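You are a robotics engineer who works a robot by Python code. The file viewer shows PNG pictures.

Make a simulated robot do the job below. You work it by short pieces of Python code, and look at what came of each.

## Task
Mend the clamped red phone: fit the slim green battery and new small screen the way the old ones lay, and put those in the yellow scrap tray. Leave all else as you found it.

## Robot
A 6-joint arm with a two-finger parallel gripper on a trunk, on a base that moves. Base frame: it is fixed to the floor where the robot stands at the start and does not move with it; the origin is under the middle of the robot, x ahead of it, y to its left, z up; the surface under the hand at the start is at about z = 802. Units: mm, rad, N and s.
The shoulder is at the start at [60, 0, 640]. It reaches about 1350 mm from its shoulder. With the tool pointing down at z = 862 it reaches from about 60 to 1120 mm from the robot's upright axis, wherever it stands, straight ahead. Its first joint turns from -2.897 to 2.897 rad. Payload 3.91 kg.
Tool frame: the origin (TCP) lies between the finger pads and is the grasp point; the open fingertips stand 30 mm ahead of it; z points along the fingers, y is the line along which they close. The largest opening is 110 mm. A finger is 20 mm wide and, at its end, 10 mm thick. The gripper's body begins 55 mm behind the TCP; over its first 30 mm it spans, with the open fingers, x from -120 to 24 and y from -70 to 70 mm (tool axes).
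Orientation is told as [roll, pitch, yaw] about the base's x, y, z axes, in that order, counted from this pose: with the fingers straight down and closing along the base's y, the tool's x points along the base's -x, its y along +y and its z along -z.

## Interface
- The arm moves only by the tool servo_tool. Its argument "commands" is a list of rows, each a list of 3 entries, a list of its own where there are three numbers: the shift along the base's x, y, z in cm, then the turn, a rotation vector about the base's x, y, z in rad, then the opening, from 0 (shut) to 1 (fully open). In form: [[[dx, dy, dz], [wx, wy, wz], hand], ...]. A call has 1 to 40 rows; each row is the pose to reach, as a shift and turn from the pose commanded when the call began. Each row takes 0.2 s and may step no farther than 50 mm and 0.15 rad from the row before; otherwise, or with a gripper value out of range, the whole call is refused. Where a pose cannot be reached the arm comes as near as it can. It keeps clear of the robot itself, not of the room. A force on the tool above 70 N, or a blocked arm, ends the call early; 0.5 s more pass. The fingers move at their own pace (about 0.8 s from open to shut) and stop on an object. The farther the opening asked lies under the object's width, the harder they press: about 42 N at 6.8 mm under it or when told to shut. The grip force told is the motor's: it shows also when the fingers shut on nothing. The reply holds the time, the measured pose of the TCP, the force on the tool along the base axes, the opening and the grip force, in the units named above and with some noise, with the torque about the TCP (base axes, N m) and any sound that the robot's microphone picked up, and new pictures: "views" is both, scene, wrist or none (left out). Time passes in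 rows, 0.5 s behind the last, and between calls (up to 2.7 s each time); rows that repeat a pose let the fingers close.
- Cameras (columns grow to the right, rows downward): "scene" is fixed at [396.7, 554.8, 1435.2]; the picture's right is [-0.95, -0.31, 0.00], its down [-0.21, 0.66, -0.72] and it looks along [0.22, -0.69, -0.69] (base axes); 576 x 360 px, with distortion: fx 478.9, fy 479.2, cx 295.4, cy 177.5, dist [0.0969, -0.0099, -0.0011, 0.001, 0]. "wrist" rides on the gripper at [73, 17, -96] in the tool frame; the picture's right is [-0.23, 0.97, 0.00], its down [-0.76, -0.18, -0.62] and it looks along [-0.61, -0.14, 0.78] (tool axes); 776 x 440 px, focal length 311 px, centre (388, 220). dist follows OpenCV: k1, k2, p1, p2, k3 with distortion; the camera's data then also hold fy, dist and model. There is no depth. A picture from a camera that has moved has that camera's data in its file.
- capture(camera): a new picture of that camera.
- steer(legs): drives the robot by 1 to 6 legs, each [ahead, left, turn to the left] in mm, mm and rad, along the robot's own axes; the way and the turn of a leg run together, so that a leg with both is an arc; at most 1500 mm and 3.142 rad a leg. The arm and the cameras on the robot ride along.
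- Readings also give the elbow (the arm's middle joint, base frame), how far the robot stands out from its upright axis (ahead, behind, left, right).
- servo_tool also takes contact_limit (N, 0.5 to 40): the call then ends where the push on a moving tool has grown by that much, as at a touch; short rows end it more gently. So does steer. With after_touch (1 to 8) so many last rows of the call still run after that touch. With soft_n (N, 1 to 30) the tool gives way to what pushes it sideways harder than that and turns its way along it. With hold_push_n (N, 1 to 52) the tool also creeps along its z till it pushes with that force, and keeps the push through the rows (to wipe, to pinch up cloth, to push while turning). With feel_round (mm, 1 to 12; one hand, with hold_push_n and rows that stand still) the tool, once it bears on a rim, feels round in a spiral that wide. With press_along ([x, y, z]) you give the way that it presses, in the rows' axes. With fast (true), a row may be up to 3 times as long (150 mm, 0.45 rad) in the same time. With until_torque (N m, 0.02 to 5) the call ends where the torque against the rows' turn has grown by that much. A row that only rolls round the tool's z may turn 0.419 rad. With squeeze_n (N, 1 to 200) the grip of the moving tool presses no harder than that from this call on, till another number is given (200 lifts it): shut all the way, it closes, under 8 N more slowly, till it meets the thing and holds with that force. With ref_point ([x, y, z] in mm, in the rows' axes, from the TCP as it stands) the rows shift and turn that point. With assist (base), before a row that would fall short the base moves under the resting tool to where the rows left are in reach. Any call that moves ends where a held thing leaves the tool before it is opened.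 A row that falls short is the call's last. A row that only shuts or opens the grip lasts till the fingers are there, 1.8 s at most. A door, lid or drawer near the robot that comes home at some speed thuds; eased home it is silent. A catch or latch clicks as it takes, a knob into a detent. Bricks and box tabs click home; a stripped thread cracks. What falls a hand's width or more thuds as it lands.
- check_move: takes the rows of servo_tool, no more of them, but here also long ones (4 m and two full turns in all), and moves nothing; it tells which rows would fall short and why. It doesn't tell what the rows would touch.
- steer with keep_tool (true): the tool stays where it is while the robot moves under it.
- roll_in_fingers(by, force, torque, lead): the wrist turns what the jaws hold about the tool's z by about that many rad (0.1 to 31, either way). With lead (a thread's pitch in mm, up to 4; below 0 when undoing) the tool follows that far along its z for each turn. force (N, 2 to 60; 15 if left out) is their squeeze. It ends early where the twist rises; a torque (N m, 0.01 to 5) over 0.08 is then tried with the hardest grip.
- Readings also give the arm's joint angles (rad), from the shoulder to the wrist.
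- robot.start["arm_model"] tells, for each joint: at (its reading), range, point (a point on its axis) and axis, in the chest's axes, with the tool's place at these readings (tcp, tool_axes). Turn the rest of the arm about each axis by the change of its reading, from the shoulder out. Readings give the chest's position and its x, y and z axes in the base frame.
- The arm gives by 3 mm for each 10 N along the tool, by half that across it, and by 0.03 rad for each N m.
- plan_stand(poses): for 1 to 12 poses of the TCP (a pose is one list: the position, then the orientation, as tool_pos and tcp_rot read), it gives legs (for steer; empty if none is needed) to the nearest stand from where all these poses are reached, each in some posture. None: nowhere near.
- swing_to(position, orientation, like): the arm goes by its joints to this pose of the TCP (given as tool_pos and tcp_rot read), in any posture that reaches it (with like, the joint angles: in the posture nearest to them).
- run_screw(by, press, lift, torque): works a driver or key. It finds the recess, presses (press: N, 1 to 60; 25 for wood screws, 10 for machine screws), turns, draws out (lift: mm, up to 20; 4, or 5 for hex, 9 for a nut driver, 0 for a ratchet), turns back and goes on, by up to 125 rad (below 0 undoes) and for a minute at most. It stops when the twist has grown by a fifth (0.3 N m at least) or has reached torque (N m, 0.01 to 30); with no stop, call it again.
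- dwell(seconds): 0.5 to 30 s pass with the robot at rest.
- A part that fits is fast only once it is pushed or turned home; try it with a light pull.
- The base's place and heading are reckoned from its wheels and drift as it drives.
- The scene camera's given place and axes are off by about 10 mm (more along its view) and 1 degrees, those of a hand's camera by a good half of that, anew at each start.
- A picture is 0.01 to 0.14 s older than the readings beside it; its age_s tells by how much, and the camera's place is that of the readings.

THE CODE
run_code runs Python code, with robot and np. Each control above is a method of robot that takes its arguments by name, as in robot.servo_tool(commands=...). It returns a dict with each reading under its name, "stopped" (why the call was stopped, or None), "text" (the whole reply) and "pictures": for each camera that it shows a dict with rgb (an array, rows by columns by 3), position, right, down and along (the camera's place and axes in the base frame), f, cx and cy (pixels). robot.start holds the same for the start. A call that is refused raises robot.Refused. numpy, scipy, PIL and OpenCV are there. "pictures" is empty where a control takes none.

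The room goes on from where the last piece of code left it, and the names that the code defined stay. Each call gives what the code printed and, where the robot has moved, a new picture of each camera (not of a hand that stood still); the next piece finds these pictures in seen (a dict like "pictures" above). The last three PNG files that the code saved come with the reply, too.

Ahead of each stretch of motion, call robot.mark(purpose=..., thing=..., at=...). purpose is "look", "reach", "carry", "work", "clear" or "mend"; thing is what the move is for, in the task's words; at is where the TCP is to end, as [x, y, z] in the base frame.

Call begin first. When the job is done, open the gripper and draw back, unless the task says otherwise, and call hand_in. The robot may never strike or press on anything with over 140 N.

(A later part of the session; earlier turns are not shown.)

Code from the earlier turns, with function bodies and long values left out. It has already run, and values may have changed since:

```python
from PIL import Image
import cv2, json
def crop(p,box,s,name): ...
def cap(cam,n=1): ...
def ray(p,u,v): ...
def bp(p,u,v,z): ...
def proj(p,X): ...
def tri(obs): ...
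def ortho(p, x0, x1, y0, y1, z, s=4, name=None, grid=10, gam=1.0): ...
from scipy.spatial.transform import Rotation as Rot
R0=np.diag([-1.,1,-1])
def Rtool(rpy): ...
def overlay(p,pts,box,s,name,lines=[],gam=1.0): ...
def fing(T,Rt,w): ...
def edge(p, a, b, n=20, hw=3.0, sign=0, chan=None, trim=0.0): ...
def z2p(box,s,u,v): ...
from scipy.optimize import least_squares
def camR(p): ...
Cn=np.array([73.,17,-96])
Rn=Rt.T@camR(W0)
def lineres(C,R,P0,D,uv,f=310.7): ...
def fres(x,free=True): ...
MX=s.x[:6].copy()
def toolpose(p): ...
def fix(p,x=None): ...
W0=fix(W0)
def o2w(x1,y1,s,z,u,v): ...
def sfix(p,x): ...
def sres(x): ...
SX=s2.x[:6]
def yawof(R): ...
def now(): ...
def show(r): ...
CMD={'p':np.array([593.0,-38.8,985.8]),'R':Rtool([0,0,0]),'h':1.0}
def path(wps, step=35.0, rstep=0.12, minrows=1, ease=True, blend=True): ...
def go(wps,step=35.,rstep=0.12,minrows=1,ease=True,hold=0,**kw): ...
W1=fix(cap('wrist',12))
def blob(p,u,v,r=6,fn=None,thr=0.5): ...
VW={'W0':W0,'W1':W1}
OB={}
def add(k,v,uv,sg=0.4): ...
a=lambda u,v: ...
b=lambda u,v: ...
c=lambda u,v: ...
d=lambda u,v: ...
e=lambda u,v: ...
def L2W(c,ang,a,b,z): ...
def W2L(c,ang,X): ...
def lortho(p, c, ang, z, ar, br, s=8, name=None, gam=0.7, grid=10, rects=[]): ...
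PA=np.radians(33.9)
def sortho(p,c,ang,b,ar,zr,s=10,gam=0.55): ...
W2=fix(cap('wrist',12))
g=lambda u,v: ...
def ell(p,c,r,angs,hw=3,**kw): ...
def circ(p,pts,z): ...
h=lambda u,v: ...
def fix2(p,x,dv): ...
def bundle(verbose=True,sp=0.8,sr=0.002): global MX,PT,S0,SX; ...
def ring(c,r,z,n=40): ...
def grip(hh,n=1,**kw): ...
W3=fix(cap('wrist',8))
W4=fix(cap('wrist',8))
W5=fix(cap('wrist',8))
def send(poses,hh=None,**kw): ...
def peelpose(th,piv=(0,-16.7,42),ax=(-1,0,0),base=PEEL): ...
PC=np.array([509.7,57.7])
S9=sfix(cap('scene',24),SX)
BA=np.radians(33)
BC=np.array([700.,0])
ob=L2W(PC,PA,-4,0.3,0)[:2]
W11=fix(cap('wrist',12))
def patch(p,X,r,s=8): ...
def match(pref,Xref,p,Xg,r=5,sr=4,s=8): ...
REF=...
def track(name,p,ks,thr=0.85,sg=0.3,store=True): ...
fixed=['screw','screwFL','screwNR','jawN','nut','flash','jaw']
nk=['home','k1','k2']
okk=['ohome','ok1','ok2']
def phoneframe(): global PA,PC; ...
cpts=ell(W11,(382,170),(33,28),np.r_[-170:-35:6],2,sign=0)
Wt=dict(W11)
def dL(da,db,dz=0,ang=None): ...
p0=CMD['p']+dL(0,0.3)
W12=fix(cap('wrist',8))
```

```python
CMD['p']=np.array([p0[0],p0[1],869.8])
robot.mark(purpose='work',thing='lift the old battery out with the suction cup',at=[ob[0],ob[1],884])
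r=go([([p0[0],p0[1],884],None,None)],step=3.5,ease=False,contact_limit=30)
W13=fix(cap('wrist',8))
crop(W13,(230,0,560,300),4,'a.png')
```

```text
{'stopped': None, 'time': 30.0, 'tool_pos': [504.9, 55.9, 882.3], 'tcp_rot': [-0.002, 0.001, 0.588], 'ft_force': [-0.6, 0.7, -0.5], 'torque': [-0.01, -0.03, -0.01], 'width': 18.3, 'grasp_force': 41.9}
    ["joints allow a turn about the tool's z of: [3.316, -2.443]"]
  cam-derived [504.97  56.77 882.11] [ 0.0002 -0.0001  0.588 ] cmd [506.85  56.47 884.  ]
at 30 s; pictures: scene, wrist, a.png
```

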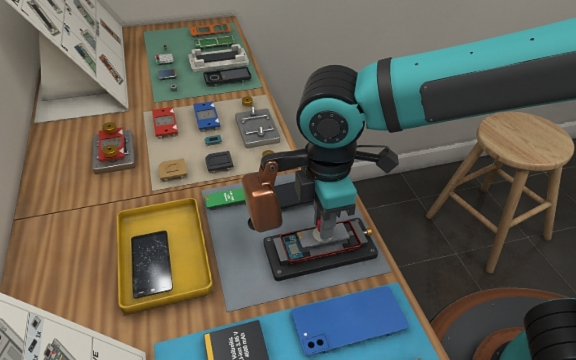

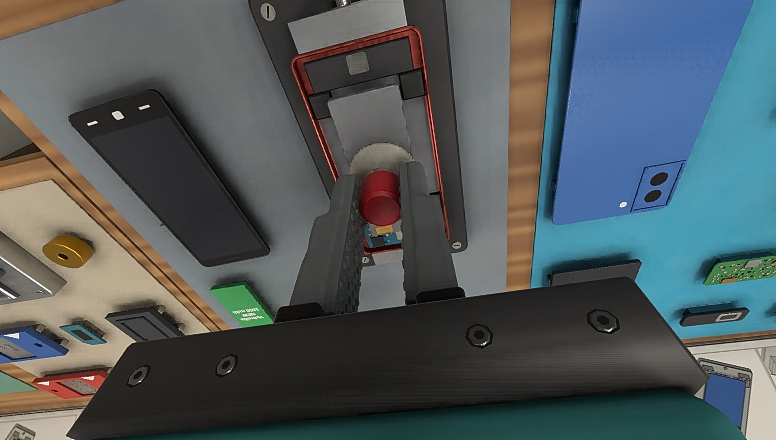

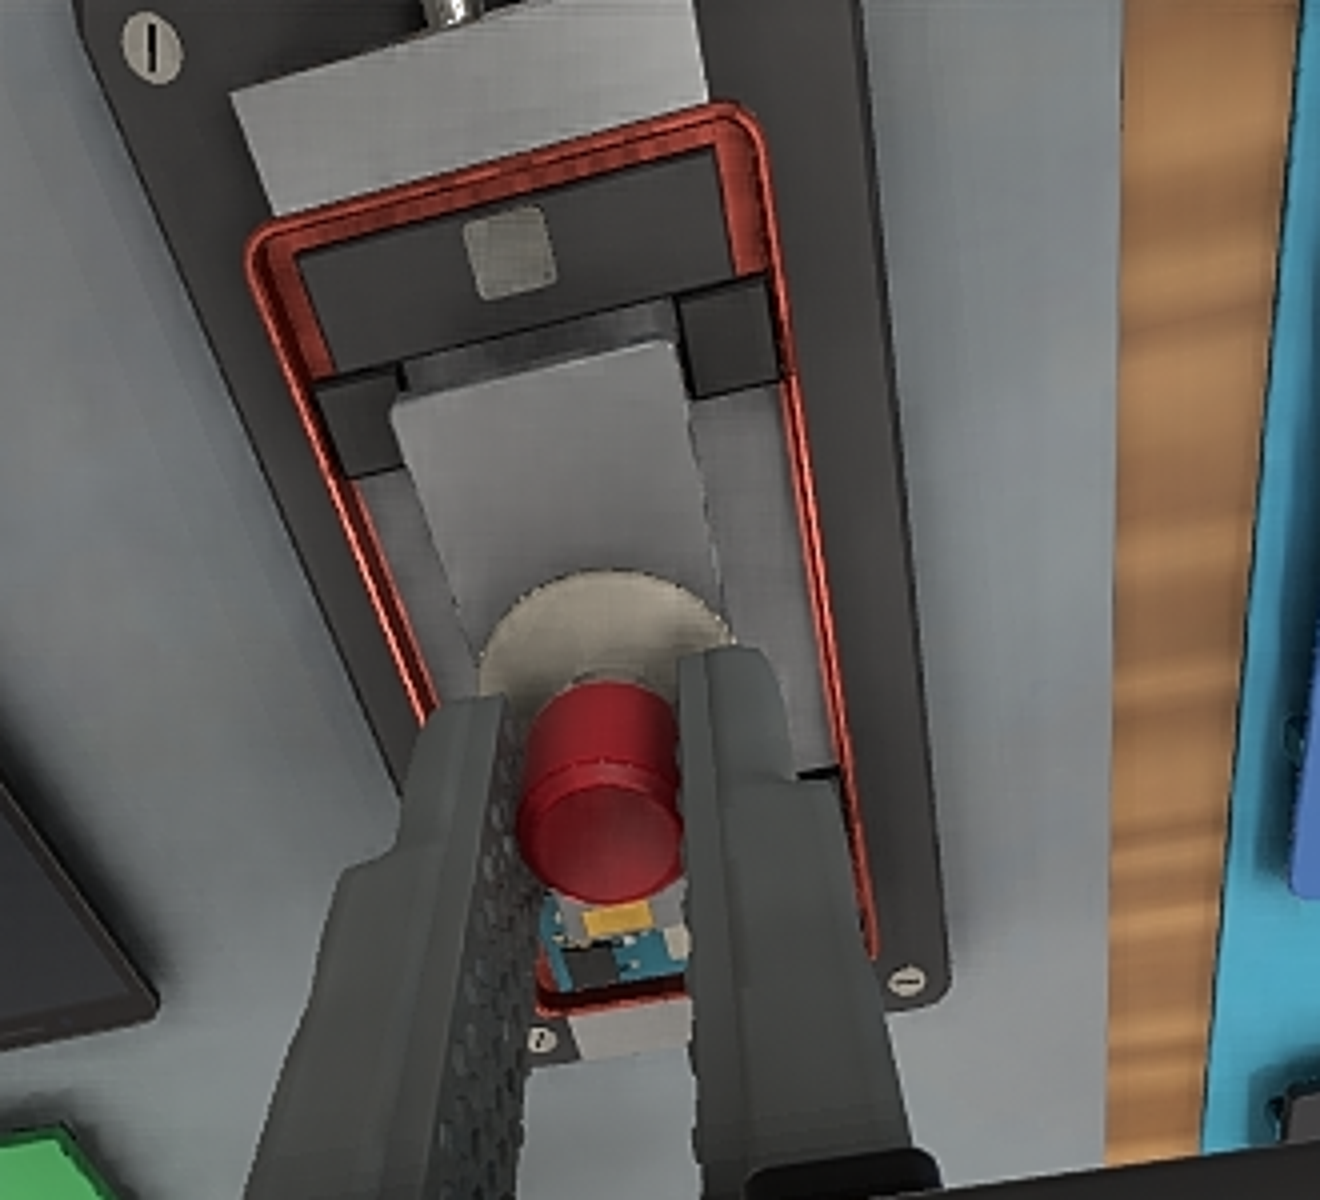

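```python
S13=sfix(cap('scene',8),SX);TA=np.radians(33.6);TC=np.array([755.5,141])
i1=lortho(S13,TC,TA,806,(-90,90),(-120,120),4,None,1.0,20);i2=lortho(S13,TC,TA,819.5,(-90,90),(-120,120),4,None,1.0,20)
Image.fromarray(np.hstack([i1,i2])).save('a.png')
```

```text
at 30 s; pictures: a.png
```

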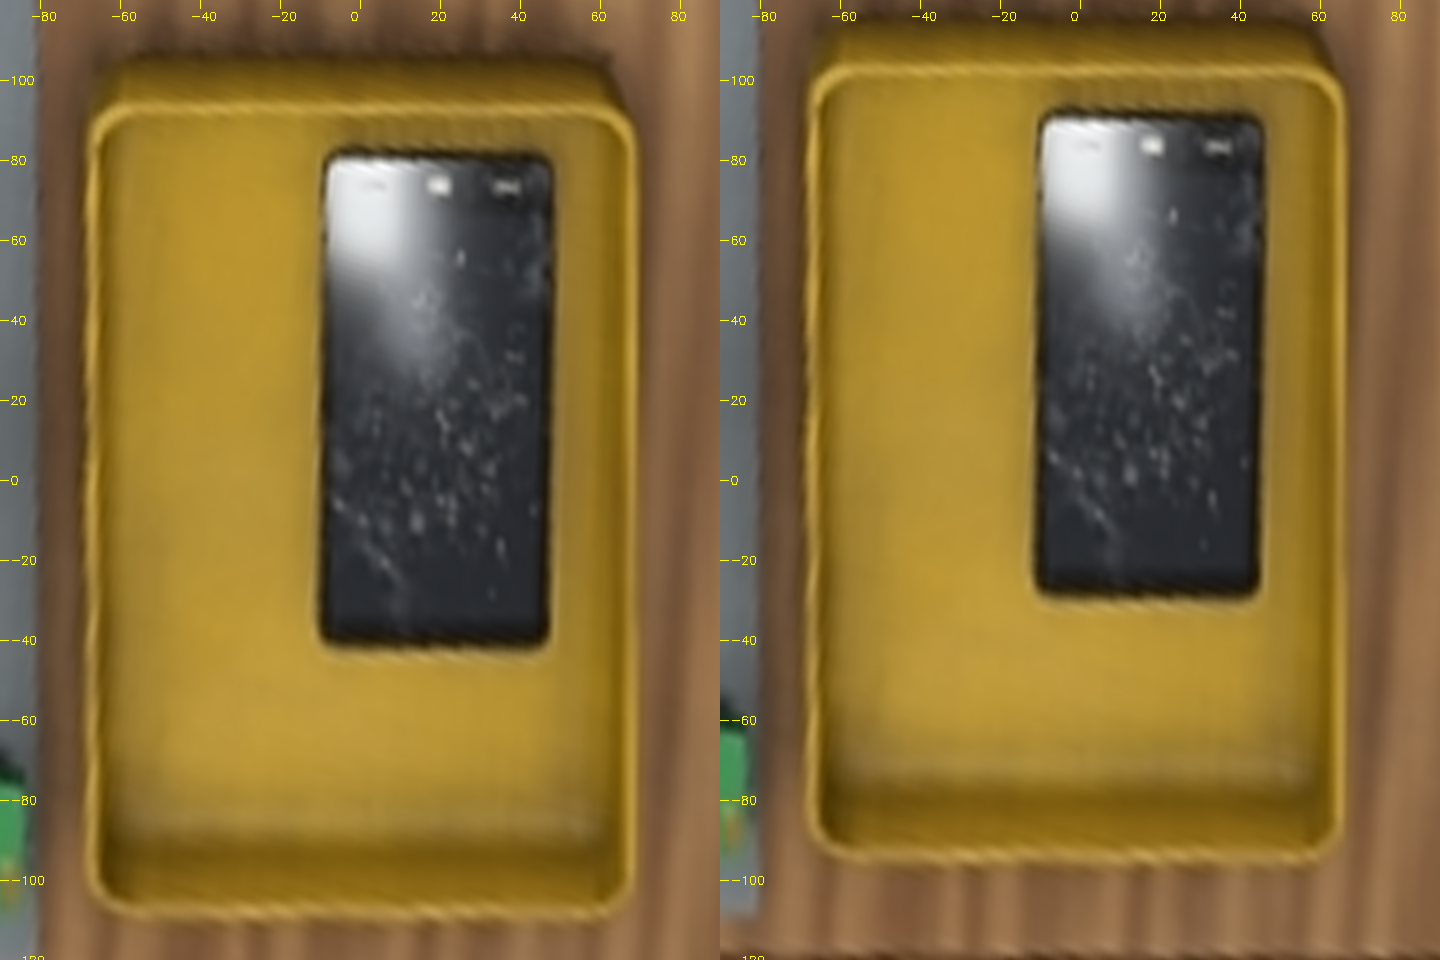

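```python
tb=L2W(TC,TA,-2,-64.5,0)[:2]+[1.5,0.3]
robot.mark(purpose='carry',thing='old battery to the yellow scrap tray',at=[tb[0],tb[1],849])
r=go([([520,58,897],None,None),([tb[0]-25,tb[1]-3,892],[0,0.003,TA],None),([tb[0],tb[1],876],None,None),([tb[0],tb[1],859],None,None)],step=28)
W14=fix(cap('wrist',2));crop(W14,(230,0,560,300),3,'a.png')
S14=sfix(cap('scene',16),SX);lortho(S14,PC,PA,823,(-70,70),(-40,40),10,'b.png',0.7,5)
```

```text
{'stopped': None, 'time': 33.4, 'tool_pos': [790.9, 87.8, 859.0], 'tcp_rot': [-0.002, 0.001, 0.588], 'ft_force': [-0.3, 0.1, -0.1], 'torque': [-0.04, -0.01, 0.01], 'width': 18.3, 'grasp_force': 41.5}
    ["joints allow a turn about the tool's z of: [3.491, -2.443]"]
  cam-derived [789.43  87.41 858.58] [-0.0007 -0.0009  0.5862] cmd [791.03  86.47 859.  ]
at 33 s; pictures: scene, wrist, a.png, b.png
```

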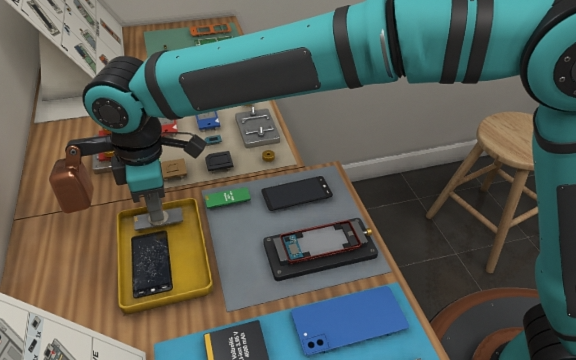

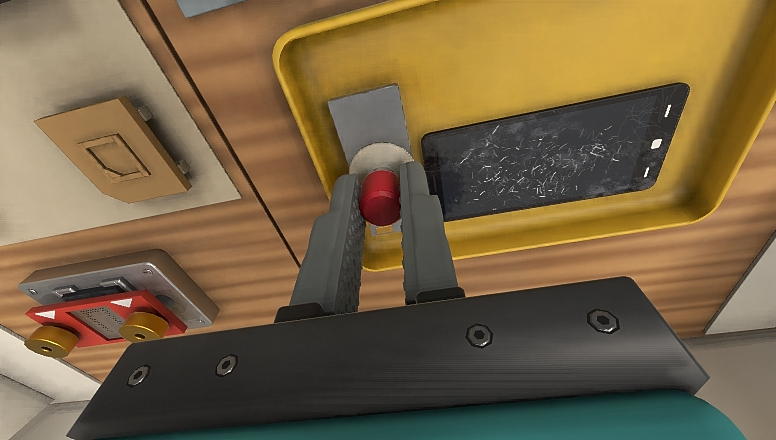

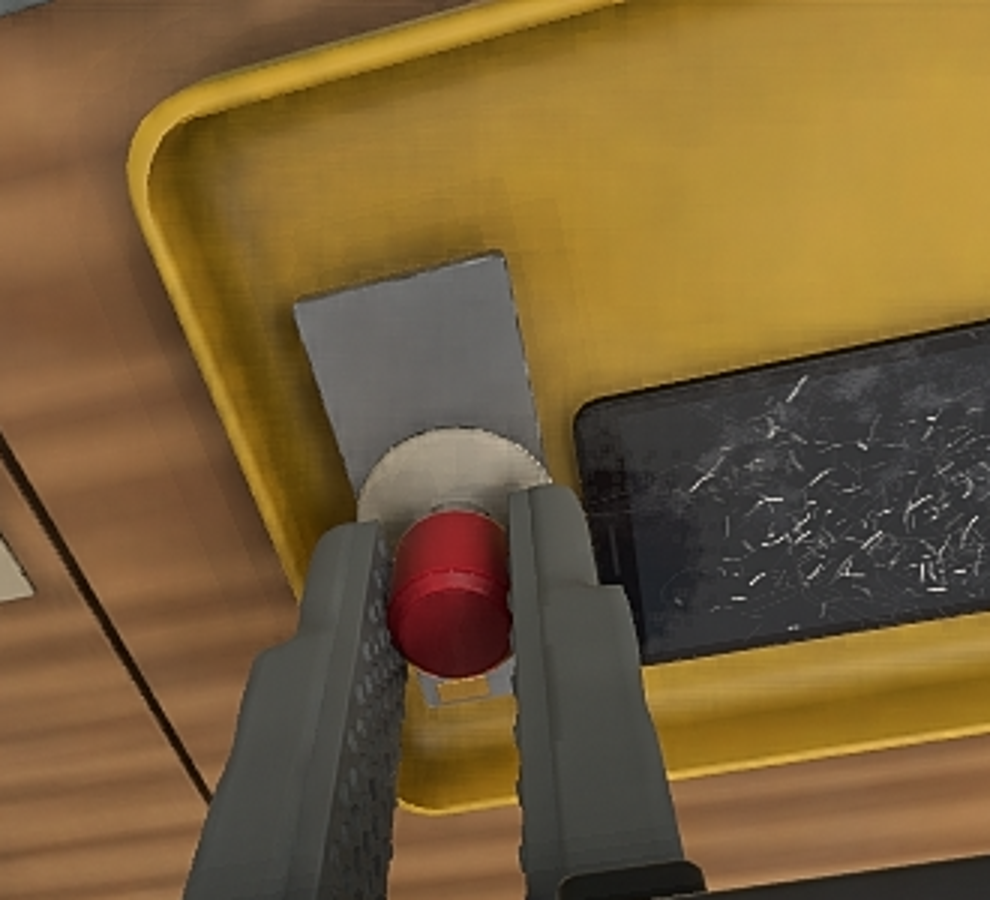

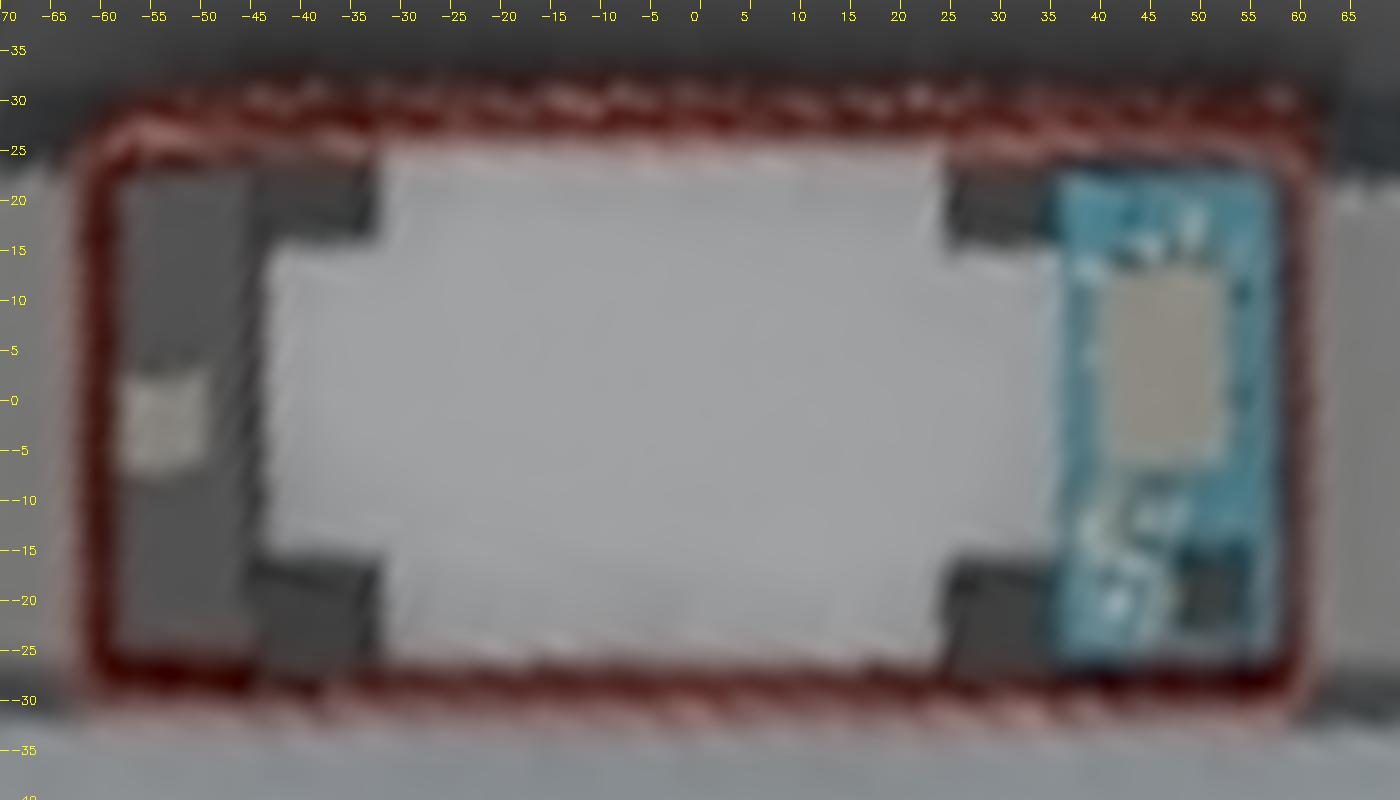

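```python
p0=CMD['p'].copy()
r=go([([p0[0],p0[1],843],None,None)],step=3,ease=False,contact_limit=3)
assert r['stopped']
zc=0.5*(r['tool_pos'][2]+CMD['p'][2]);CMD['p']=np.array([p0[0],p0[1],zc]);print(zc)
B={'p':CMD['p'].copy(),'R':CMD['R'].copy()}
def pl(th,dz,B,piv=(16.7,0,42.5),ax=(0,-1,0)):
    p,R=peelpose(th,piv,ax,B);return p+[0,0,dz],R
robot.mark(purpose='work',thing='peel the suction cup off the old battery',at=list(pl(0.22,-1.5,B)[0]))
r=send([pl(t,dz,B) for t,dz in((0.04,-1),(0.10,-1.5),(0.16,-1.5),(0.22,-1.5))],contact_limit=25)
W15=fix(cap('wrist',2));crop(W15,(230,0,560,300),3,'a.png')
```

```text
{'stopped': "stopped in row 5: the force on the tool changed by as much as was asked; the commanded pose now lies on the row's line, as far along as the tool got", 'time': 34.9, 'tool_pos': [790.2, 86.5, 849.9], 'tcp_rot': [-0.002, 0.001, 0.588], 'ft_force': [0.6, -0.6, 1.3], 'torque': [-0.02, 0.02, 0.0], 'width': 18.3, 'grasp_force': 41.7}
    ["joints allow a turn about the tool's z of: [3.491, -2.443]", "stopped in row 5: the force on the tool changed by as much as was asked; the commanded pose now lies on the row's line, as far along as the tool got"]
  cam-derived [789.58  86.92 849.29] [-0.0016 -0.0008  0.586 ] cmd [789.58  86.92 849.29]
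849.5946145891851
{'stopped': None, 'time': 36.3, 'tool_pos': [782.3, 82.2, 853.1], 'tcp_rot': [0.002, -0.215, 0.588], 'ft_force': [0.6, -0.7, 2.4], 'torque': [-0.04, -0.06, 0.02], 'width': 18.3, 'grasp_force': 41.5}
    ["joints allow a turn about the tool's z of: [3.491, -2.443]"]
at 36 s; pictures: scene, wrist, a.png
```

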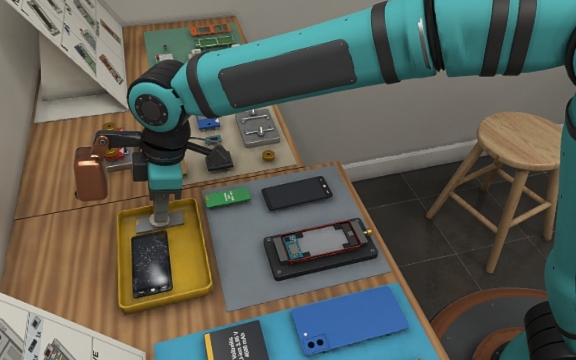

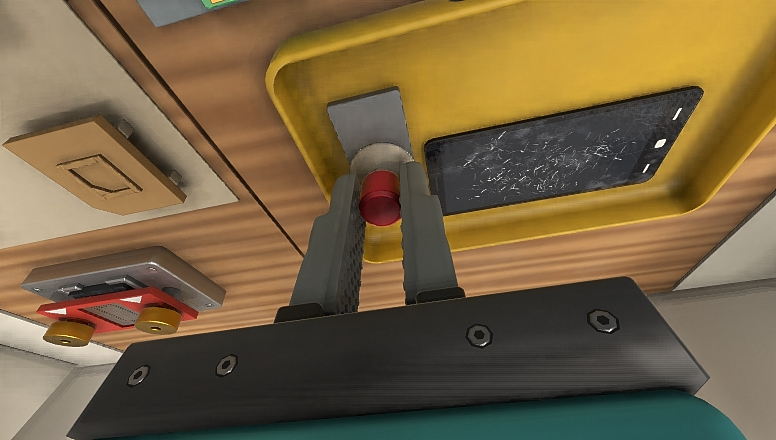

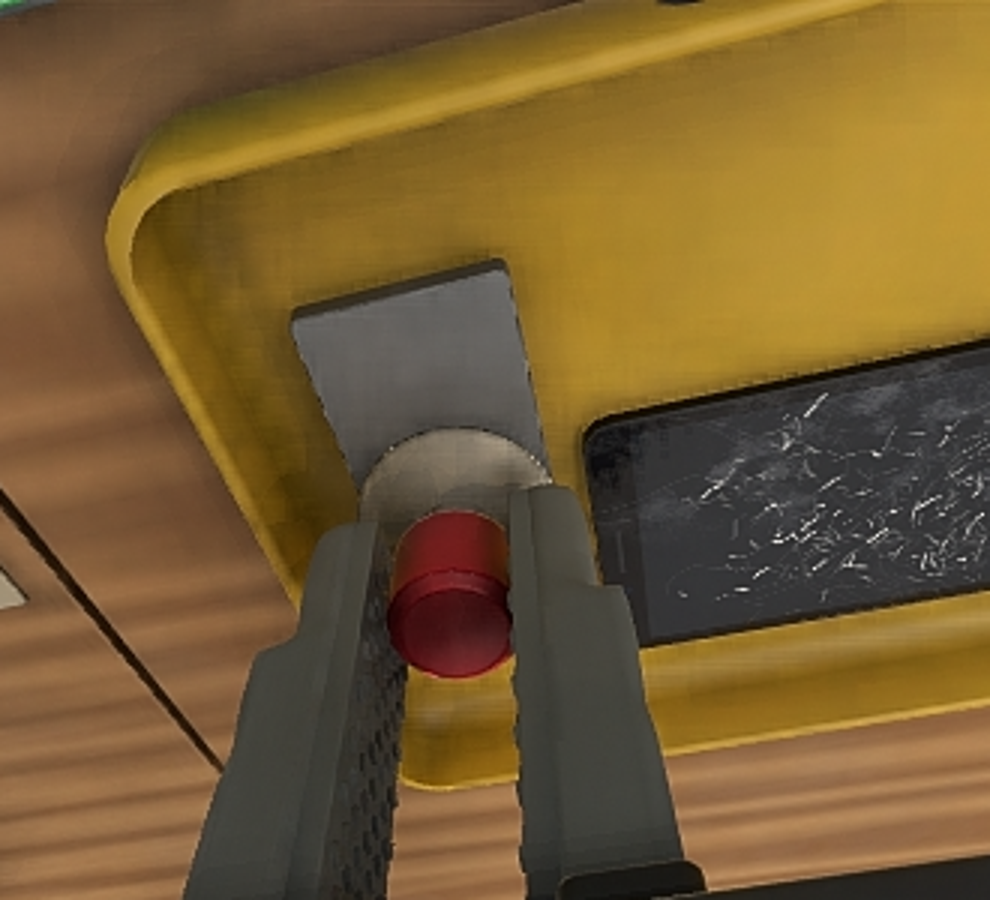

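```python
def rectedges(x,L,W):
    c,ang,z=x[:2],x[2],x[3];P=lambda a,b:L2W(c,ang,a,b,z)
    return {'n':(P(-L/2,-W/2),P(-L/2,W/2)),'f':(P(L/2,-W/2),P(L/2,W/2)),'l':(P(-L/2,W/2),P(L/2,W/2)),'r':(P(-L/2,-W/2),P(L/2,-W/2))}
def fitrect(specs,x0,L,W,freeL=False,freez=True,hw=2.0,it=2,chan=None,verbose=True):
    # specs: list of (view, side, t0, t1)
    x=np.r_[x0,L,W]
    for _ in range(it):
        E=rectedges(x,x[4],x[5]);obs=[]
        for p,sd,t0,t1 in specs:
            A,Bq=E[sd];a,b=proj(p,[A+(Bq-A)*t0,A+(Bq-A)*t1])
            sg=0
            if chan is not None:
                t=(b-a);nv=np.array([-t[1],t[0]]);sg=np.sign(nv@(proj(p,np.r_[x[:2],x[3]])[0]-a))
            obs.append((p,sd,edge(p,a,b,max(6,int(np.linalg.norm(b-a)/2.5)),hw,sign=sg,chan=chan)[:,:2]))
        def res(y):
            E=rectedges(y,y[4],y[5]);out=[]
            for p,sd,uv in obs:
                A,Bq=E[sd];out.append(lineres(p['position'],camR(p),A,Bq-A,uv,p['f']))
            return np.r_[np.concatenate(out),(y[3]-x0[3])*(0.01 if freez else 100),(y[4]-L)*(0.01 if freeL else 100),(y[5]-W)*(0.01 if freeL else 100)]
        s=least_squares(res,x,loss='soft_l1',f_scale=.3,x_scale=[1,1,.01,1,1,1]);x=s.x
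    if verbose:
        i=0;o=[]
        for p,sd,uv in obs: rr=s.fun[i:i+len(uv)];i+=len(uv);o.append((sd,round(float(np.median(rr)),2),round(float(rr.std()),2)))
        print(x.round(2),'deg',np.degrees(x[2]).round(2),o)
    return x
sp=[(W0,'n',.1,.9),(W0,'f',.5,.9),(W0,'l',.05,.95),(W0,'r',.15,.55),(W3,'n',.1,.9),(W3,'l',.05,.5),(W3,'r',.15,.55),(W3,'r',.75,.85),(W2,'n',.1,.9),(W2,'l',.05,.4),(W2,'r',.15,.55),(W11,'n',.1,.9),(W11,'r',.15,.5),(W11,'l',.1,.5)]
xb=fitrect(sp,[701.3,0.4,np.radians(33.4),810.8],79.5,31.7,True,chan=[-.3,1,-.3])
i=[lortho(p,xb[:2],xb[2],xb[3],(-48,48),(-22,22),10,None,0.8,rects=[(-xb[4]/2,xb[4]/2,-xb[5]/2,xb[5]/2)]) for p in(W0,W3,W2)]
Image.fromarray(np.vstack(i)).save('a.png')
```

```text
[700.56   0.63   0.59 812.11  80.09  31.61] deg 33.61 [('n', 0.21, 0.1), ('f', -0.02, 0.07), ('l', 0.19, 0.11), ('r', 0.2, 0.09), ('n', 0.07, 0.37), ('l', -0.36, 0.24), ('r', -0.39, 0.19), ('r', -0.1, 0.08), ('n', -0.39, 0.28), ('l', 0.39, 0.29), ('r', 0.31, 0.12), ('n', 0.11, 0.19), ('r', 0.46, 0.14), ('l', 0.2, 0.16)]
at 36 s; pictures: a.png
```

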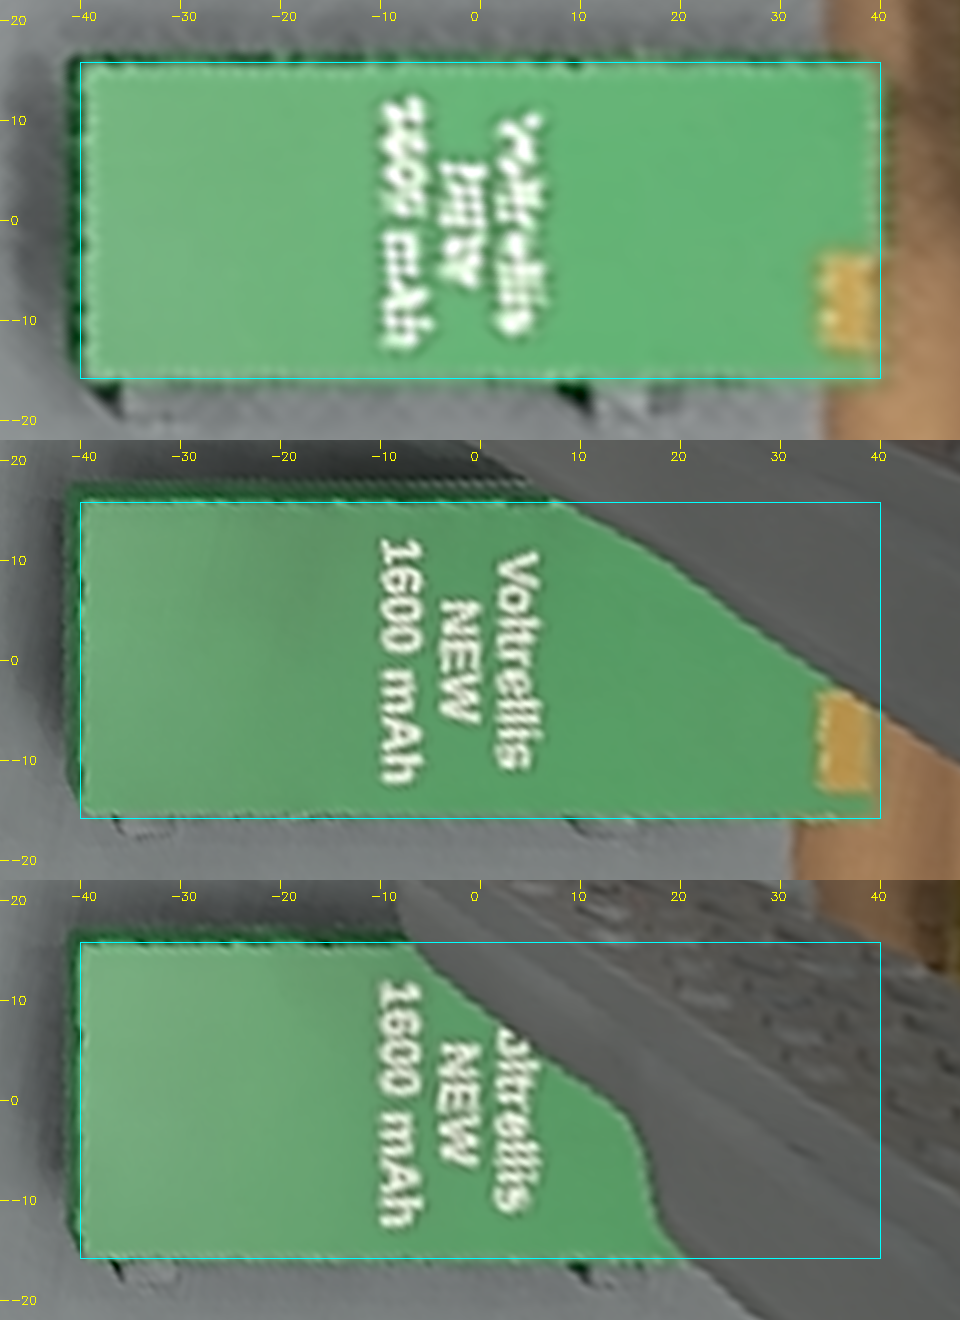

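```python
robot.mark(purpose='reach',thing='slim green battery, with the suction cup',at=[700.6,0.6,855])
p0=CMD['p'].copy()
r=go([([p0[0]-1,p0[1]-1,874],[0,-0.18,TA],None),([765,64,884],[0,-0.1,TA],None),([712,10,880],[0,0.0,TA],None),([701.6,0.8,866],[0,0.003,xb[2]],None)],step=24)
W16=fix(cap('wrist',10));crop(W16,(230,0,560,300),4,'a.png')
```

```text
{'stopped': None, 'time': 38.4, 'tool_pos': [699.4, 0.0, 867.3], 'tcp_rot': [0.001, -0.001, 0.59], 'ft_force': [0.2, -0.1, -0.7], 'torque': [0.02, 0.02, 0.03], 'width': 18.3, 'grasp_force': 41.7}
    ["joints allow a turn about the tool's z of: [3.491, -2.269]"]
  cam-derived [699.85   0.41 867.33] [ 0.0023 -0.0023  0.5873] cmd [701.6   0.8 866. ]
at 38 s; pictures: scene, wrist, a.png
```

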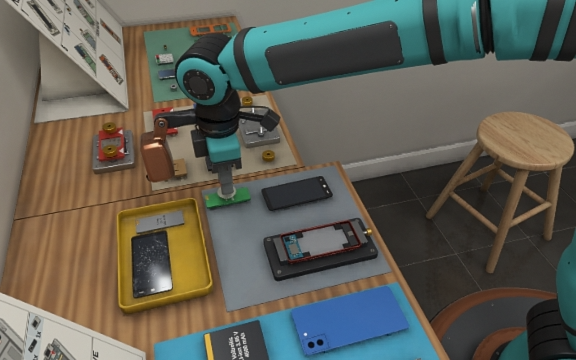

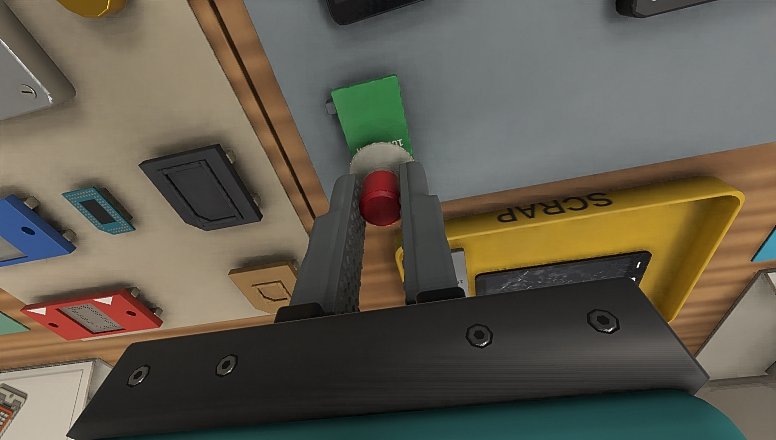

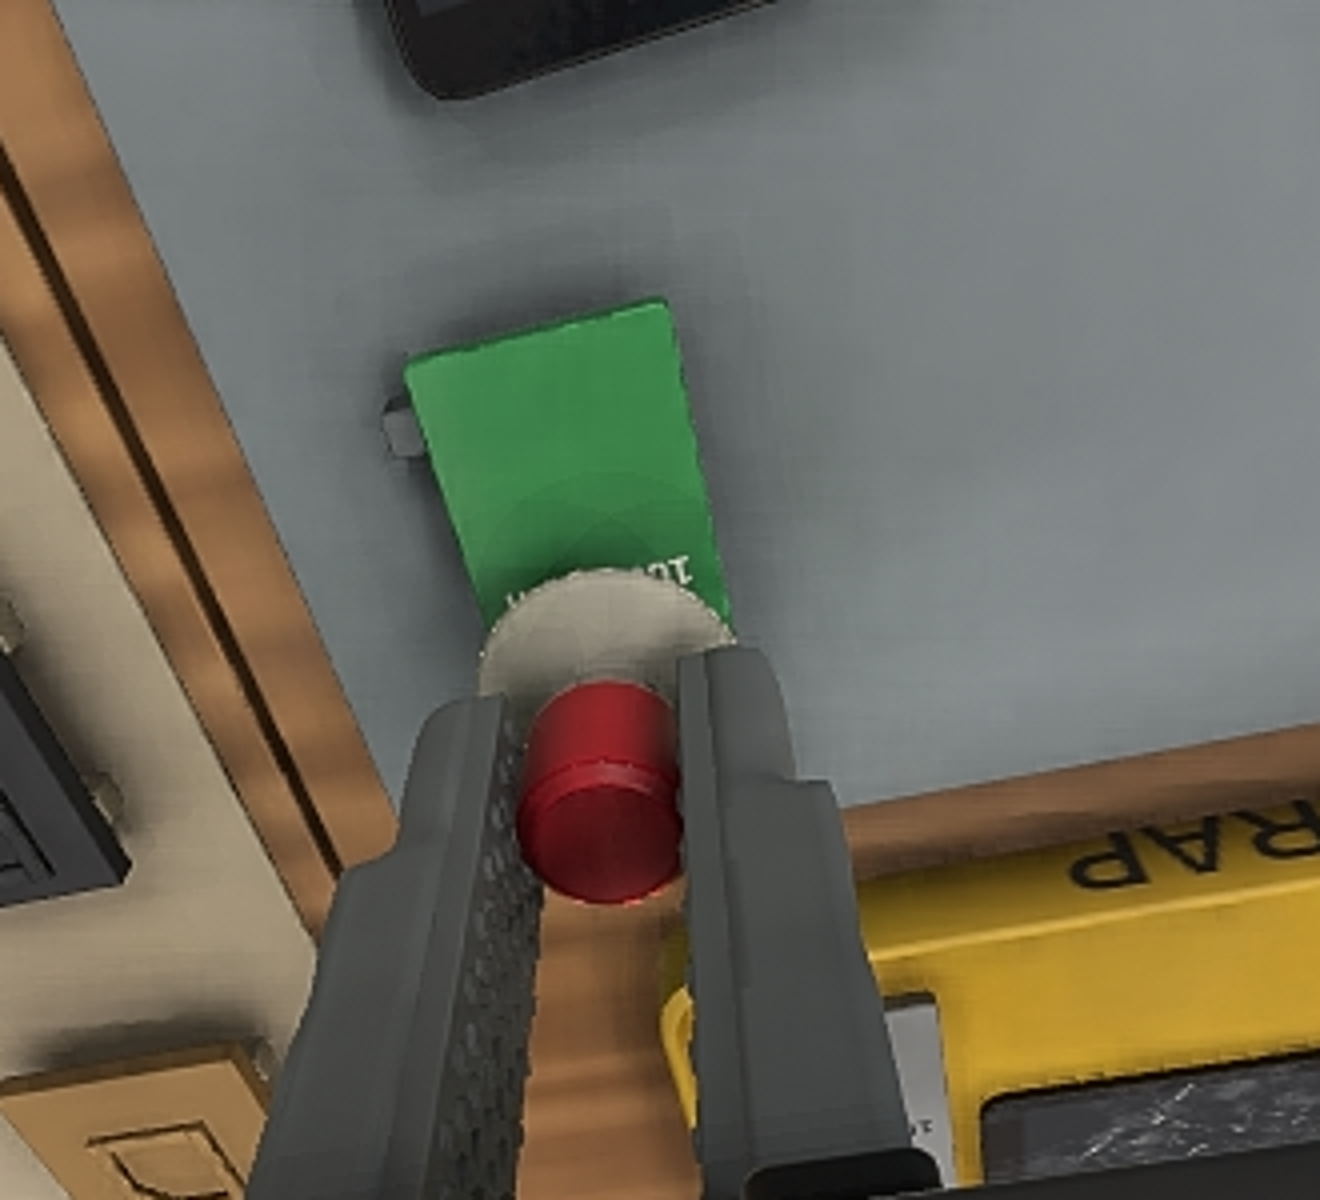

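```python
W16=fix2(W16,MX,np.zeros(6))
x=fitrect([(W16,'n',.1,.9),(W16,'l',.04,.4),(W16,'r',.04,.08),(W16,'r',.2,.38)],xb[:4],80,31.7,False,chan=[-.3,1,-.3],hw=3,it=3)
cupw=W16['T']+W16['R']@[0.1,0.15,W16['T'][2]-x[3]]
print('cup in battery frame',W2L(x[:2],x[2],cupw),'dyaw',x[2]-yawof(W16['R'])[2],'gap',W16['T'][2]-x[3]-43)
```

```text
[700.33   0.81   0.59 811.06  80.    31.7 ] deg 33.71 [('n', -0.01, 0.19), ('l', -0.08, 0.34), ('r', -0.1, 0.07), ('r', 0.1, 0.09)]
cup in battery frame [ -0.59310539   0.20903764 811.05834647] dyaw 0.0010174670250494566 gap 13.272704366619791
at 38 s; pictures: none, as the robot has not moved
```

```python
robot.mark(purpose='work',thing='press the suction cup onto the green battery',at=[700.5,0.7,854])
p0=CMD['p']+dL(0.5,-0.2)
r=go([([p0[0],p0[1],860],None,None),([p0[0],p0[1],845],None,None)],step=2.5,ease=False,contact_limit=12)
assert r['stopped']
zc=0.5*(r['tool_pos'][2]+CMD['p'][2]);CMD['p']=np.array([p0[0],p0[1],zc]);print(zc)
W17=fix(cap('wrist',8));crop(W17,(230,0,560,300),4,'a.png')
```

```text
{'stopped': "stopped in row 9: the force on the tool changed by as much as was asked; the commanded pose now lies on the row's line, as far along as the tool got", 'time': 40.7, 'tool_pos': [700.7, 0.7, 854.4], 'tcp_rot': [0.001, -0.002, 0.59], 'ft_force': [0.6, 0.7, 1.7], 'torque': [0.02, -0.06, 0.04], 'width': 18.3, 'grasp_force': 42.0}
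    ["joints allow a turn about the tool's z of: [3.491, -2.269]", "stopped in row 9: the force on the tool changed by as much as was asked; the commanded pose now lies on the row's line, as far along as the tool got"]
  cam-derived [701.7    0.22 855.27] [ 0.0011 -0.0012  0.5882] cmd [701.7    0.22 855.27]
854.833030742619
at 41 s; pictures: scene, wrist, a.png
```

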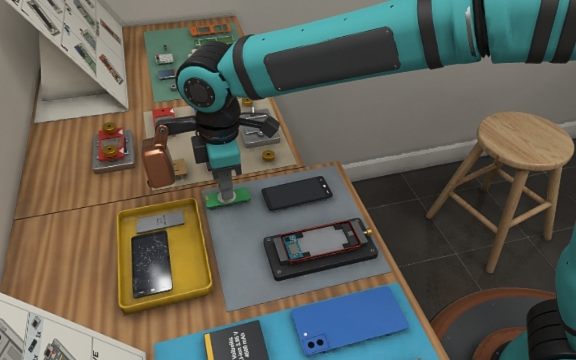

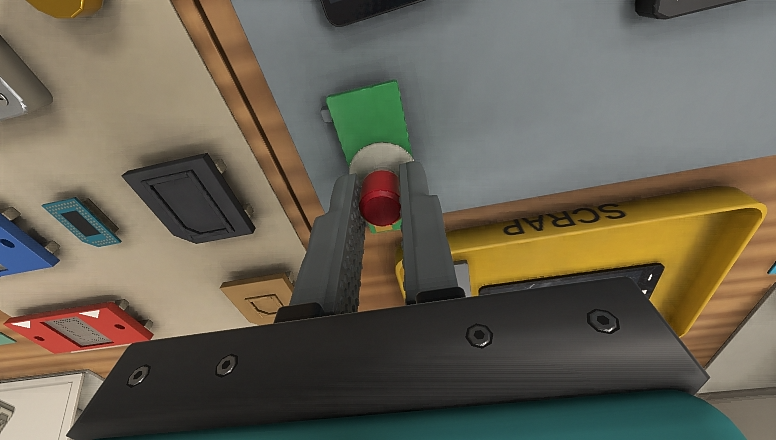

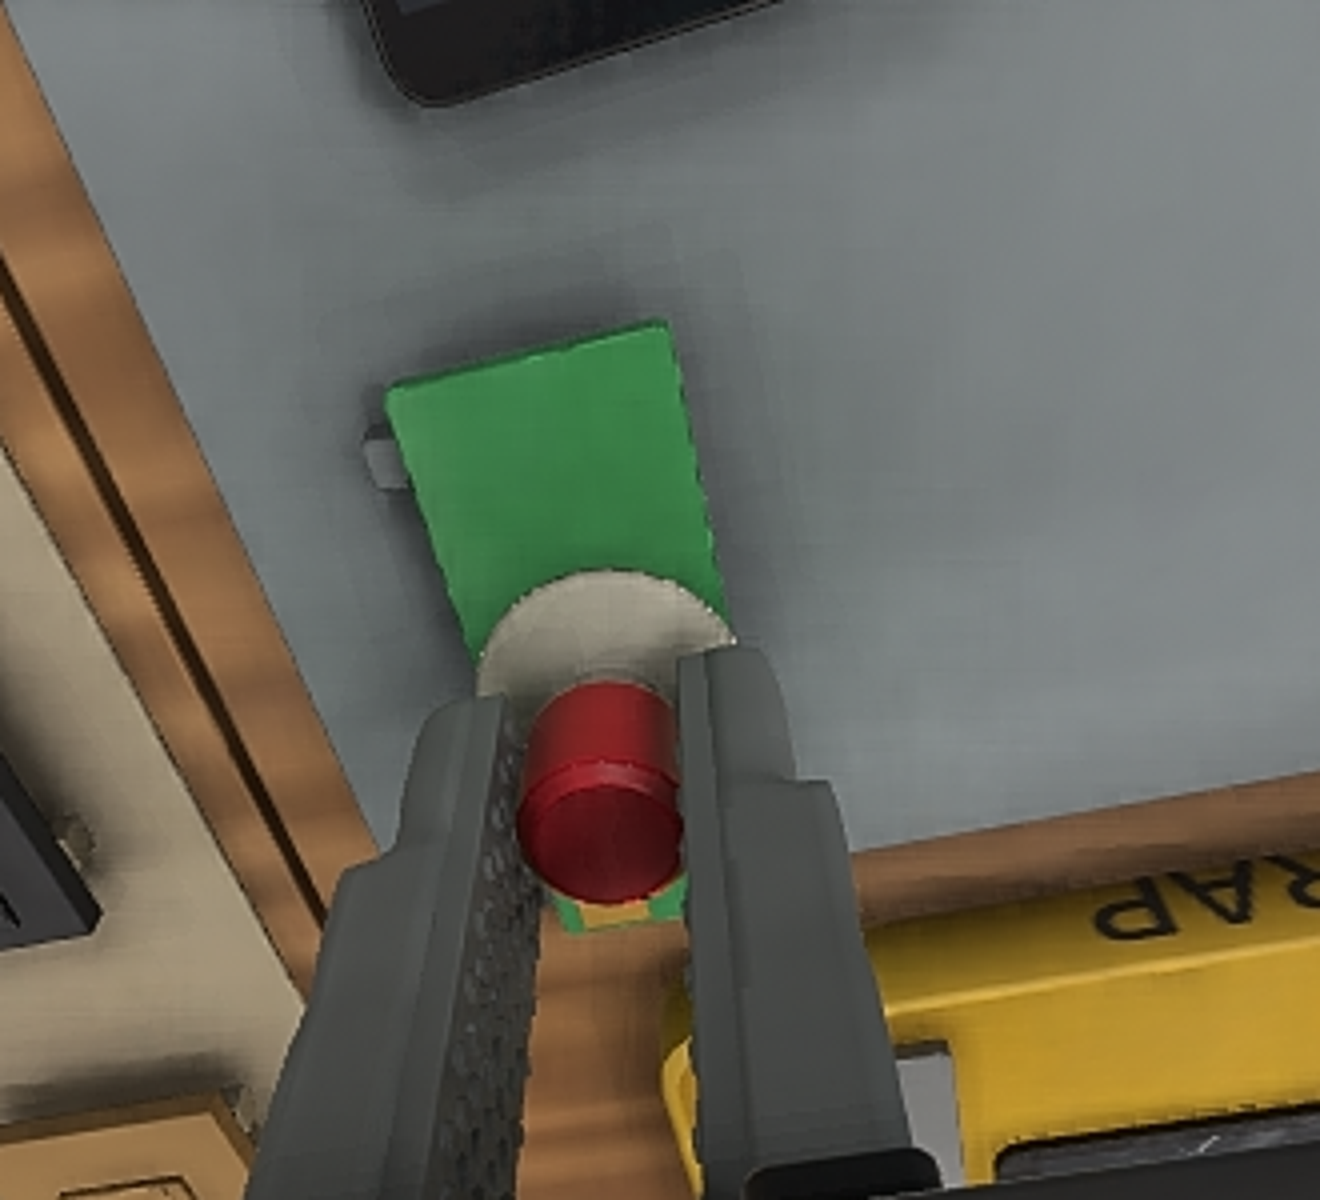

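```python
def locate(p,ks,extra=None,verbose=True):
    # pose of the hand from the landmarks
    p=fix2(p,MX,np.zeros(6));dv=np.zeros(6)
    for it in range(2):
        q=fix2(p,MX,dv);ob_={}
        for k in ks:
            v,r=REF[k];Xr=bp(VW[v],*OB[k][v][0],PT[k][2]);uv,c=match(VW[v],Xr,q,PT[k],r)
            if c>0.85: ob_[k]=uv
        f=lambda d:np.r_[np.concatenate([(proj(fix2(p,MX,d),PT[k])[0]-uv)/0.15 for k,uv in ob_.items()]),d[:3]/0.8,d[3:]/0.0015]
        s=least_squares(f,dv,loss='soft_l1',f_scale=2,x_scale=[1,1,1,.002,.002,.002]);dv=s.x
    q=fix2(p,MX,dv);q['ob']=ob_
    if verbose: print('T',q['T'].round(2),'loc',W2L(PC,PA,q['T']).round(2),'rpy',yawof(q['R']).round(4),'dv',dv.round(4),{k:float(np.linalg.norm(proj(q,PT[k])[0]-uv).round(2)) for k,uv in ob_.items()})
    return q
def intool(p):
    # the picture as if the tool stood at the origin, straight down, yaw 0
    q=dict(p);q['position']=R0@(Cn+MX[:3]);q['right'],q['down'],q['along']=(R0@Rot.from_rotvec(MX[3:6]).as_matrix()@Rn).T;return q
REF['screwNR']=('W11',4)
LM=['screw','screwFL','screwNR','jawN','nut','flash','home','k1','k2']
W12=locate(W12,LM);W13=locate(W13,LM)
print('old in hand');xo=fitrect([(intool(W14),'n',.1,.9),(intool(W14),'l',.04,.3),(intool(W14),'r',.04,.35)],[0,0,0,-43.3],80,31.7,False,freez=False,hw=2,it=3,chan=[0,0,1])
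print('new in hand');xn=fitrect([(intool(W17),'n',.1,.9),(intool(W17),'l',.04,.3),(intool(W17),'r',.16,.35),(intool(W17),'f',.05,.5)],[0,0,0,-43.3],80,31.7,False,freez=False,hw=2,it=3,chan=[-.3,1,-.3])
i=[lortho(intool(p),[0,0],0,-43.3,(-48,48),(-22,22),12,None,0.8,rects=[(-40,40,-15.85,15.85)]) for p in(W12,W17)]
Image.fromarray(np.vstack(i)).save('a.png')
```

```text
T [506.16  56.23 869.42] loc [ -4.26  -0.15 869.42] rpy [0.0014 0.0038 0.5873] dv [0.2626 0.3277 0.7132 0.0009 0.0004 0.0016] {'screw': 0.29, 'screwFL': 0.12, 'jawN': 0.08, 'nut': 0.04, 'flash': 0.08, 'home': 0.03, 'k1': 0.07, 'k2': 0.03}
T [505.7  56.2 881.5] loc [ -4.65   0.08 881.5 ] rpy [-0.0014 -0.0021  0.5872] dv [ 0.7297 -0.5681 -0.6088 -0.0003 -0.0025 -0.0008] {'screw': 0.19, 'screwFL': 0.1, 'jawN': 0.14, 'nut': 0.05, 'flash': 0.05, 'home': 0.02, 'k1': 0.01, 'k2': 0.06}
old in hand
[  1.08   0.16   0.01 -43.3   80.    31.7 ] deg 0.3 [('n', 0.0, 0.25), ('l', 0.54, 0.53), ('r', -0.21, 0.23)]
new in hand
[ -0.44   0.01   0.   -43.3   80.    31.7 ] deg 0.14 [('n', -0.0, 0.18), ('l', -0.06, 0.48), ('r', -0.06, 0.21), ('f', -0.71, 0.7)]
at 41 s; pictures: a.png
```

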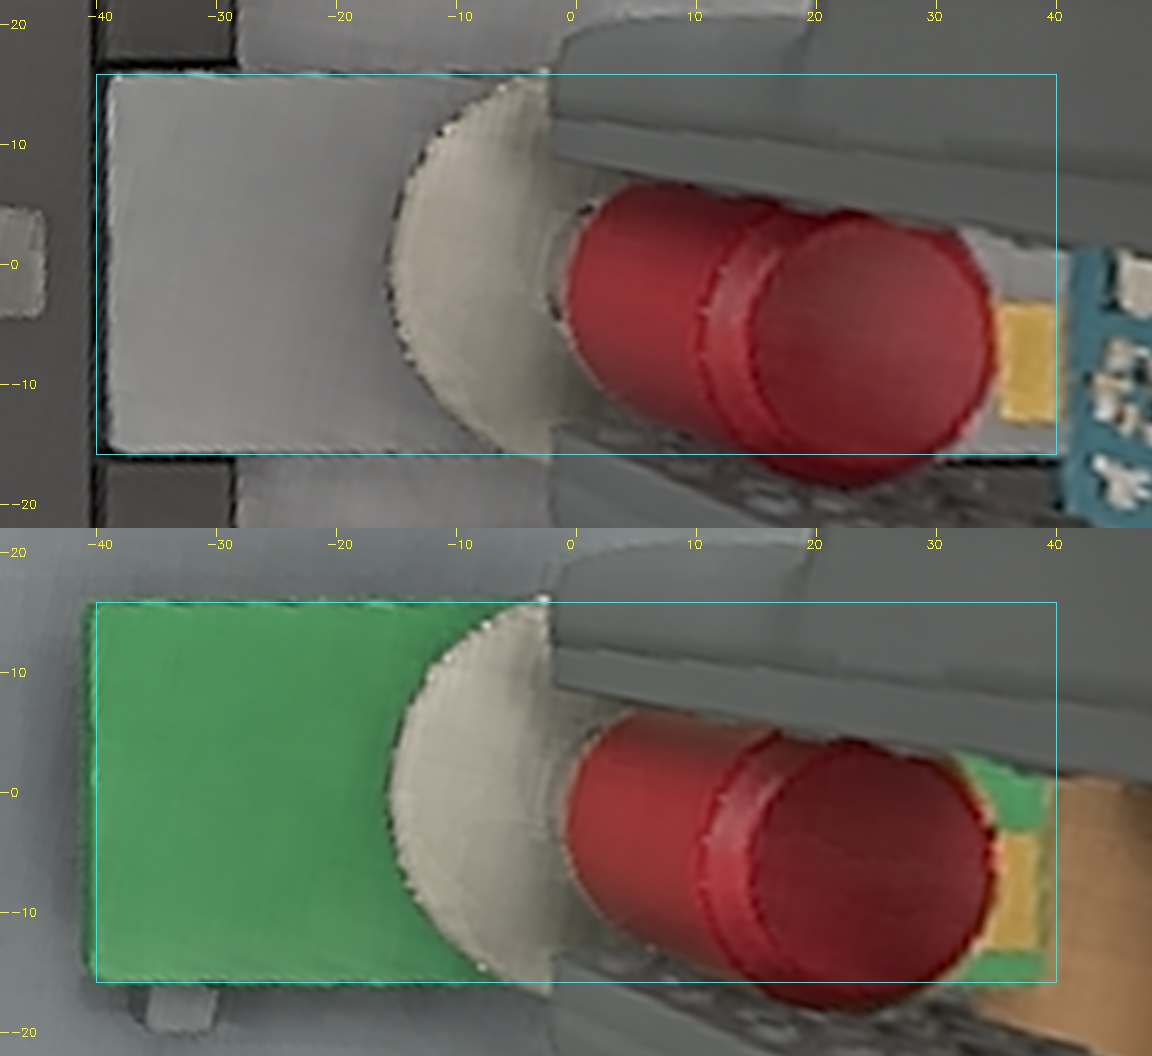

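```python
tg=L2W(PC,PA,-2.85,-0.1,0)[:2]
robot.mark(purpose='carry',thing='slim green battery into the red phone',at=[tg[0],tg[1],869.4])
c=tg+[0.6,0.2];p0=CMD['p'].copy()
r=go([([p0[0],p0[1],872],None,None),([680,7,890],None,None),([c[0]+14,c[1]-4,894],[-0.002,0.003,0.5897],None),([c[0],c[1],886],None,None),([c[0],c[1],877],None,None)],step=22)
W18=locate(cap('wrist',10),LM);crop(W18,(230,0,560,300),4,'a.png')
```

```text
{'stopped': None, 'time': 43.9, 'tool_pos': [507.9, 56.7, 877.4], 'tcp_rot': [0.001, -0.001, 0.59], 'ft_force': [-0.1, 0.3, 0.3], 'torque': [-0.01, -0.01, 0.01], 'width': 18.3, 'grasp_force': 41.7}
    ["joints allow a turn about the tool's z of: [3.316, -2.443]"]
  cam-derived [507.61  57.97 877.49] [ 0.0012 -0.0015  0.5886] cmd [507.9   57.25 877.  ]
T [507.46  57.62 877.82] loc [ -2.41   0.28 877.82] rpy [ 0.0016 -0.0007  0.5886] dv [-0.1498 -0.3552  0.3326 -0.0001  0.0009  0.    ] {'screwFL': 0.05, 'jawN': 0.08, 'nut': 0.03, 'flash': 0.01, 'home': 0.02, 'k1': 0.05, 'k2': 0.05}
at 44 s; pictures: scene, wrist, a.png
```

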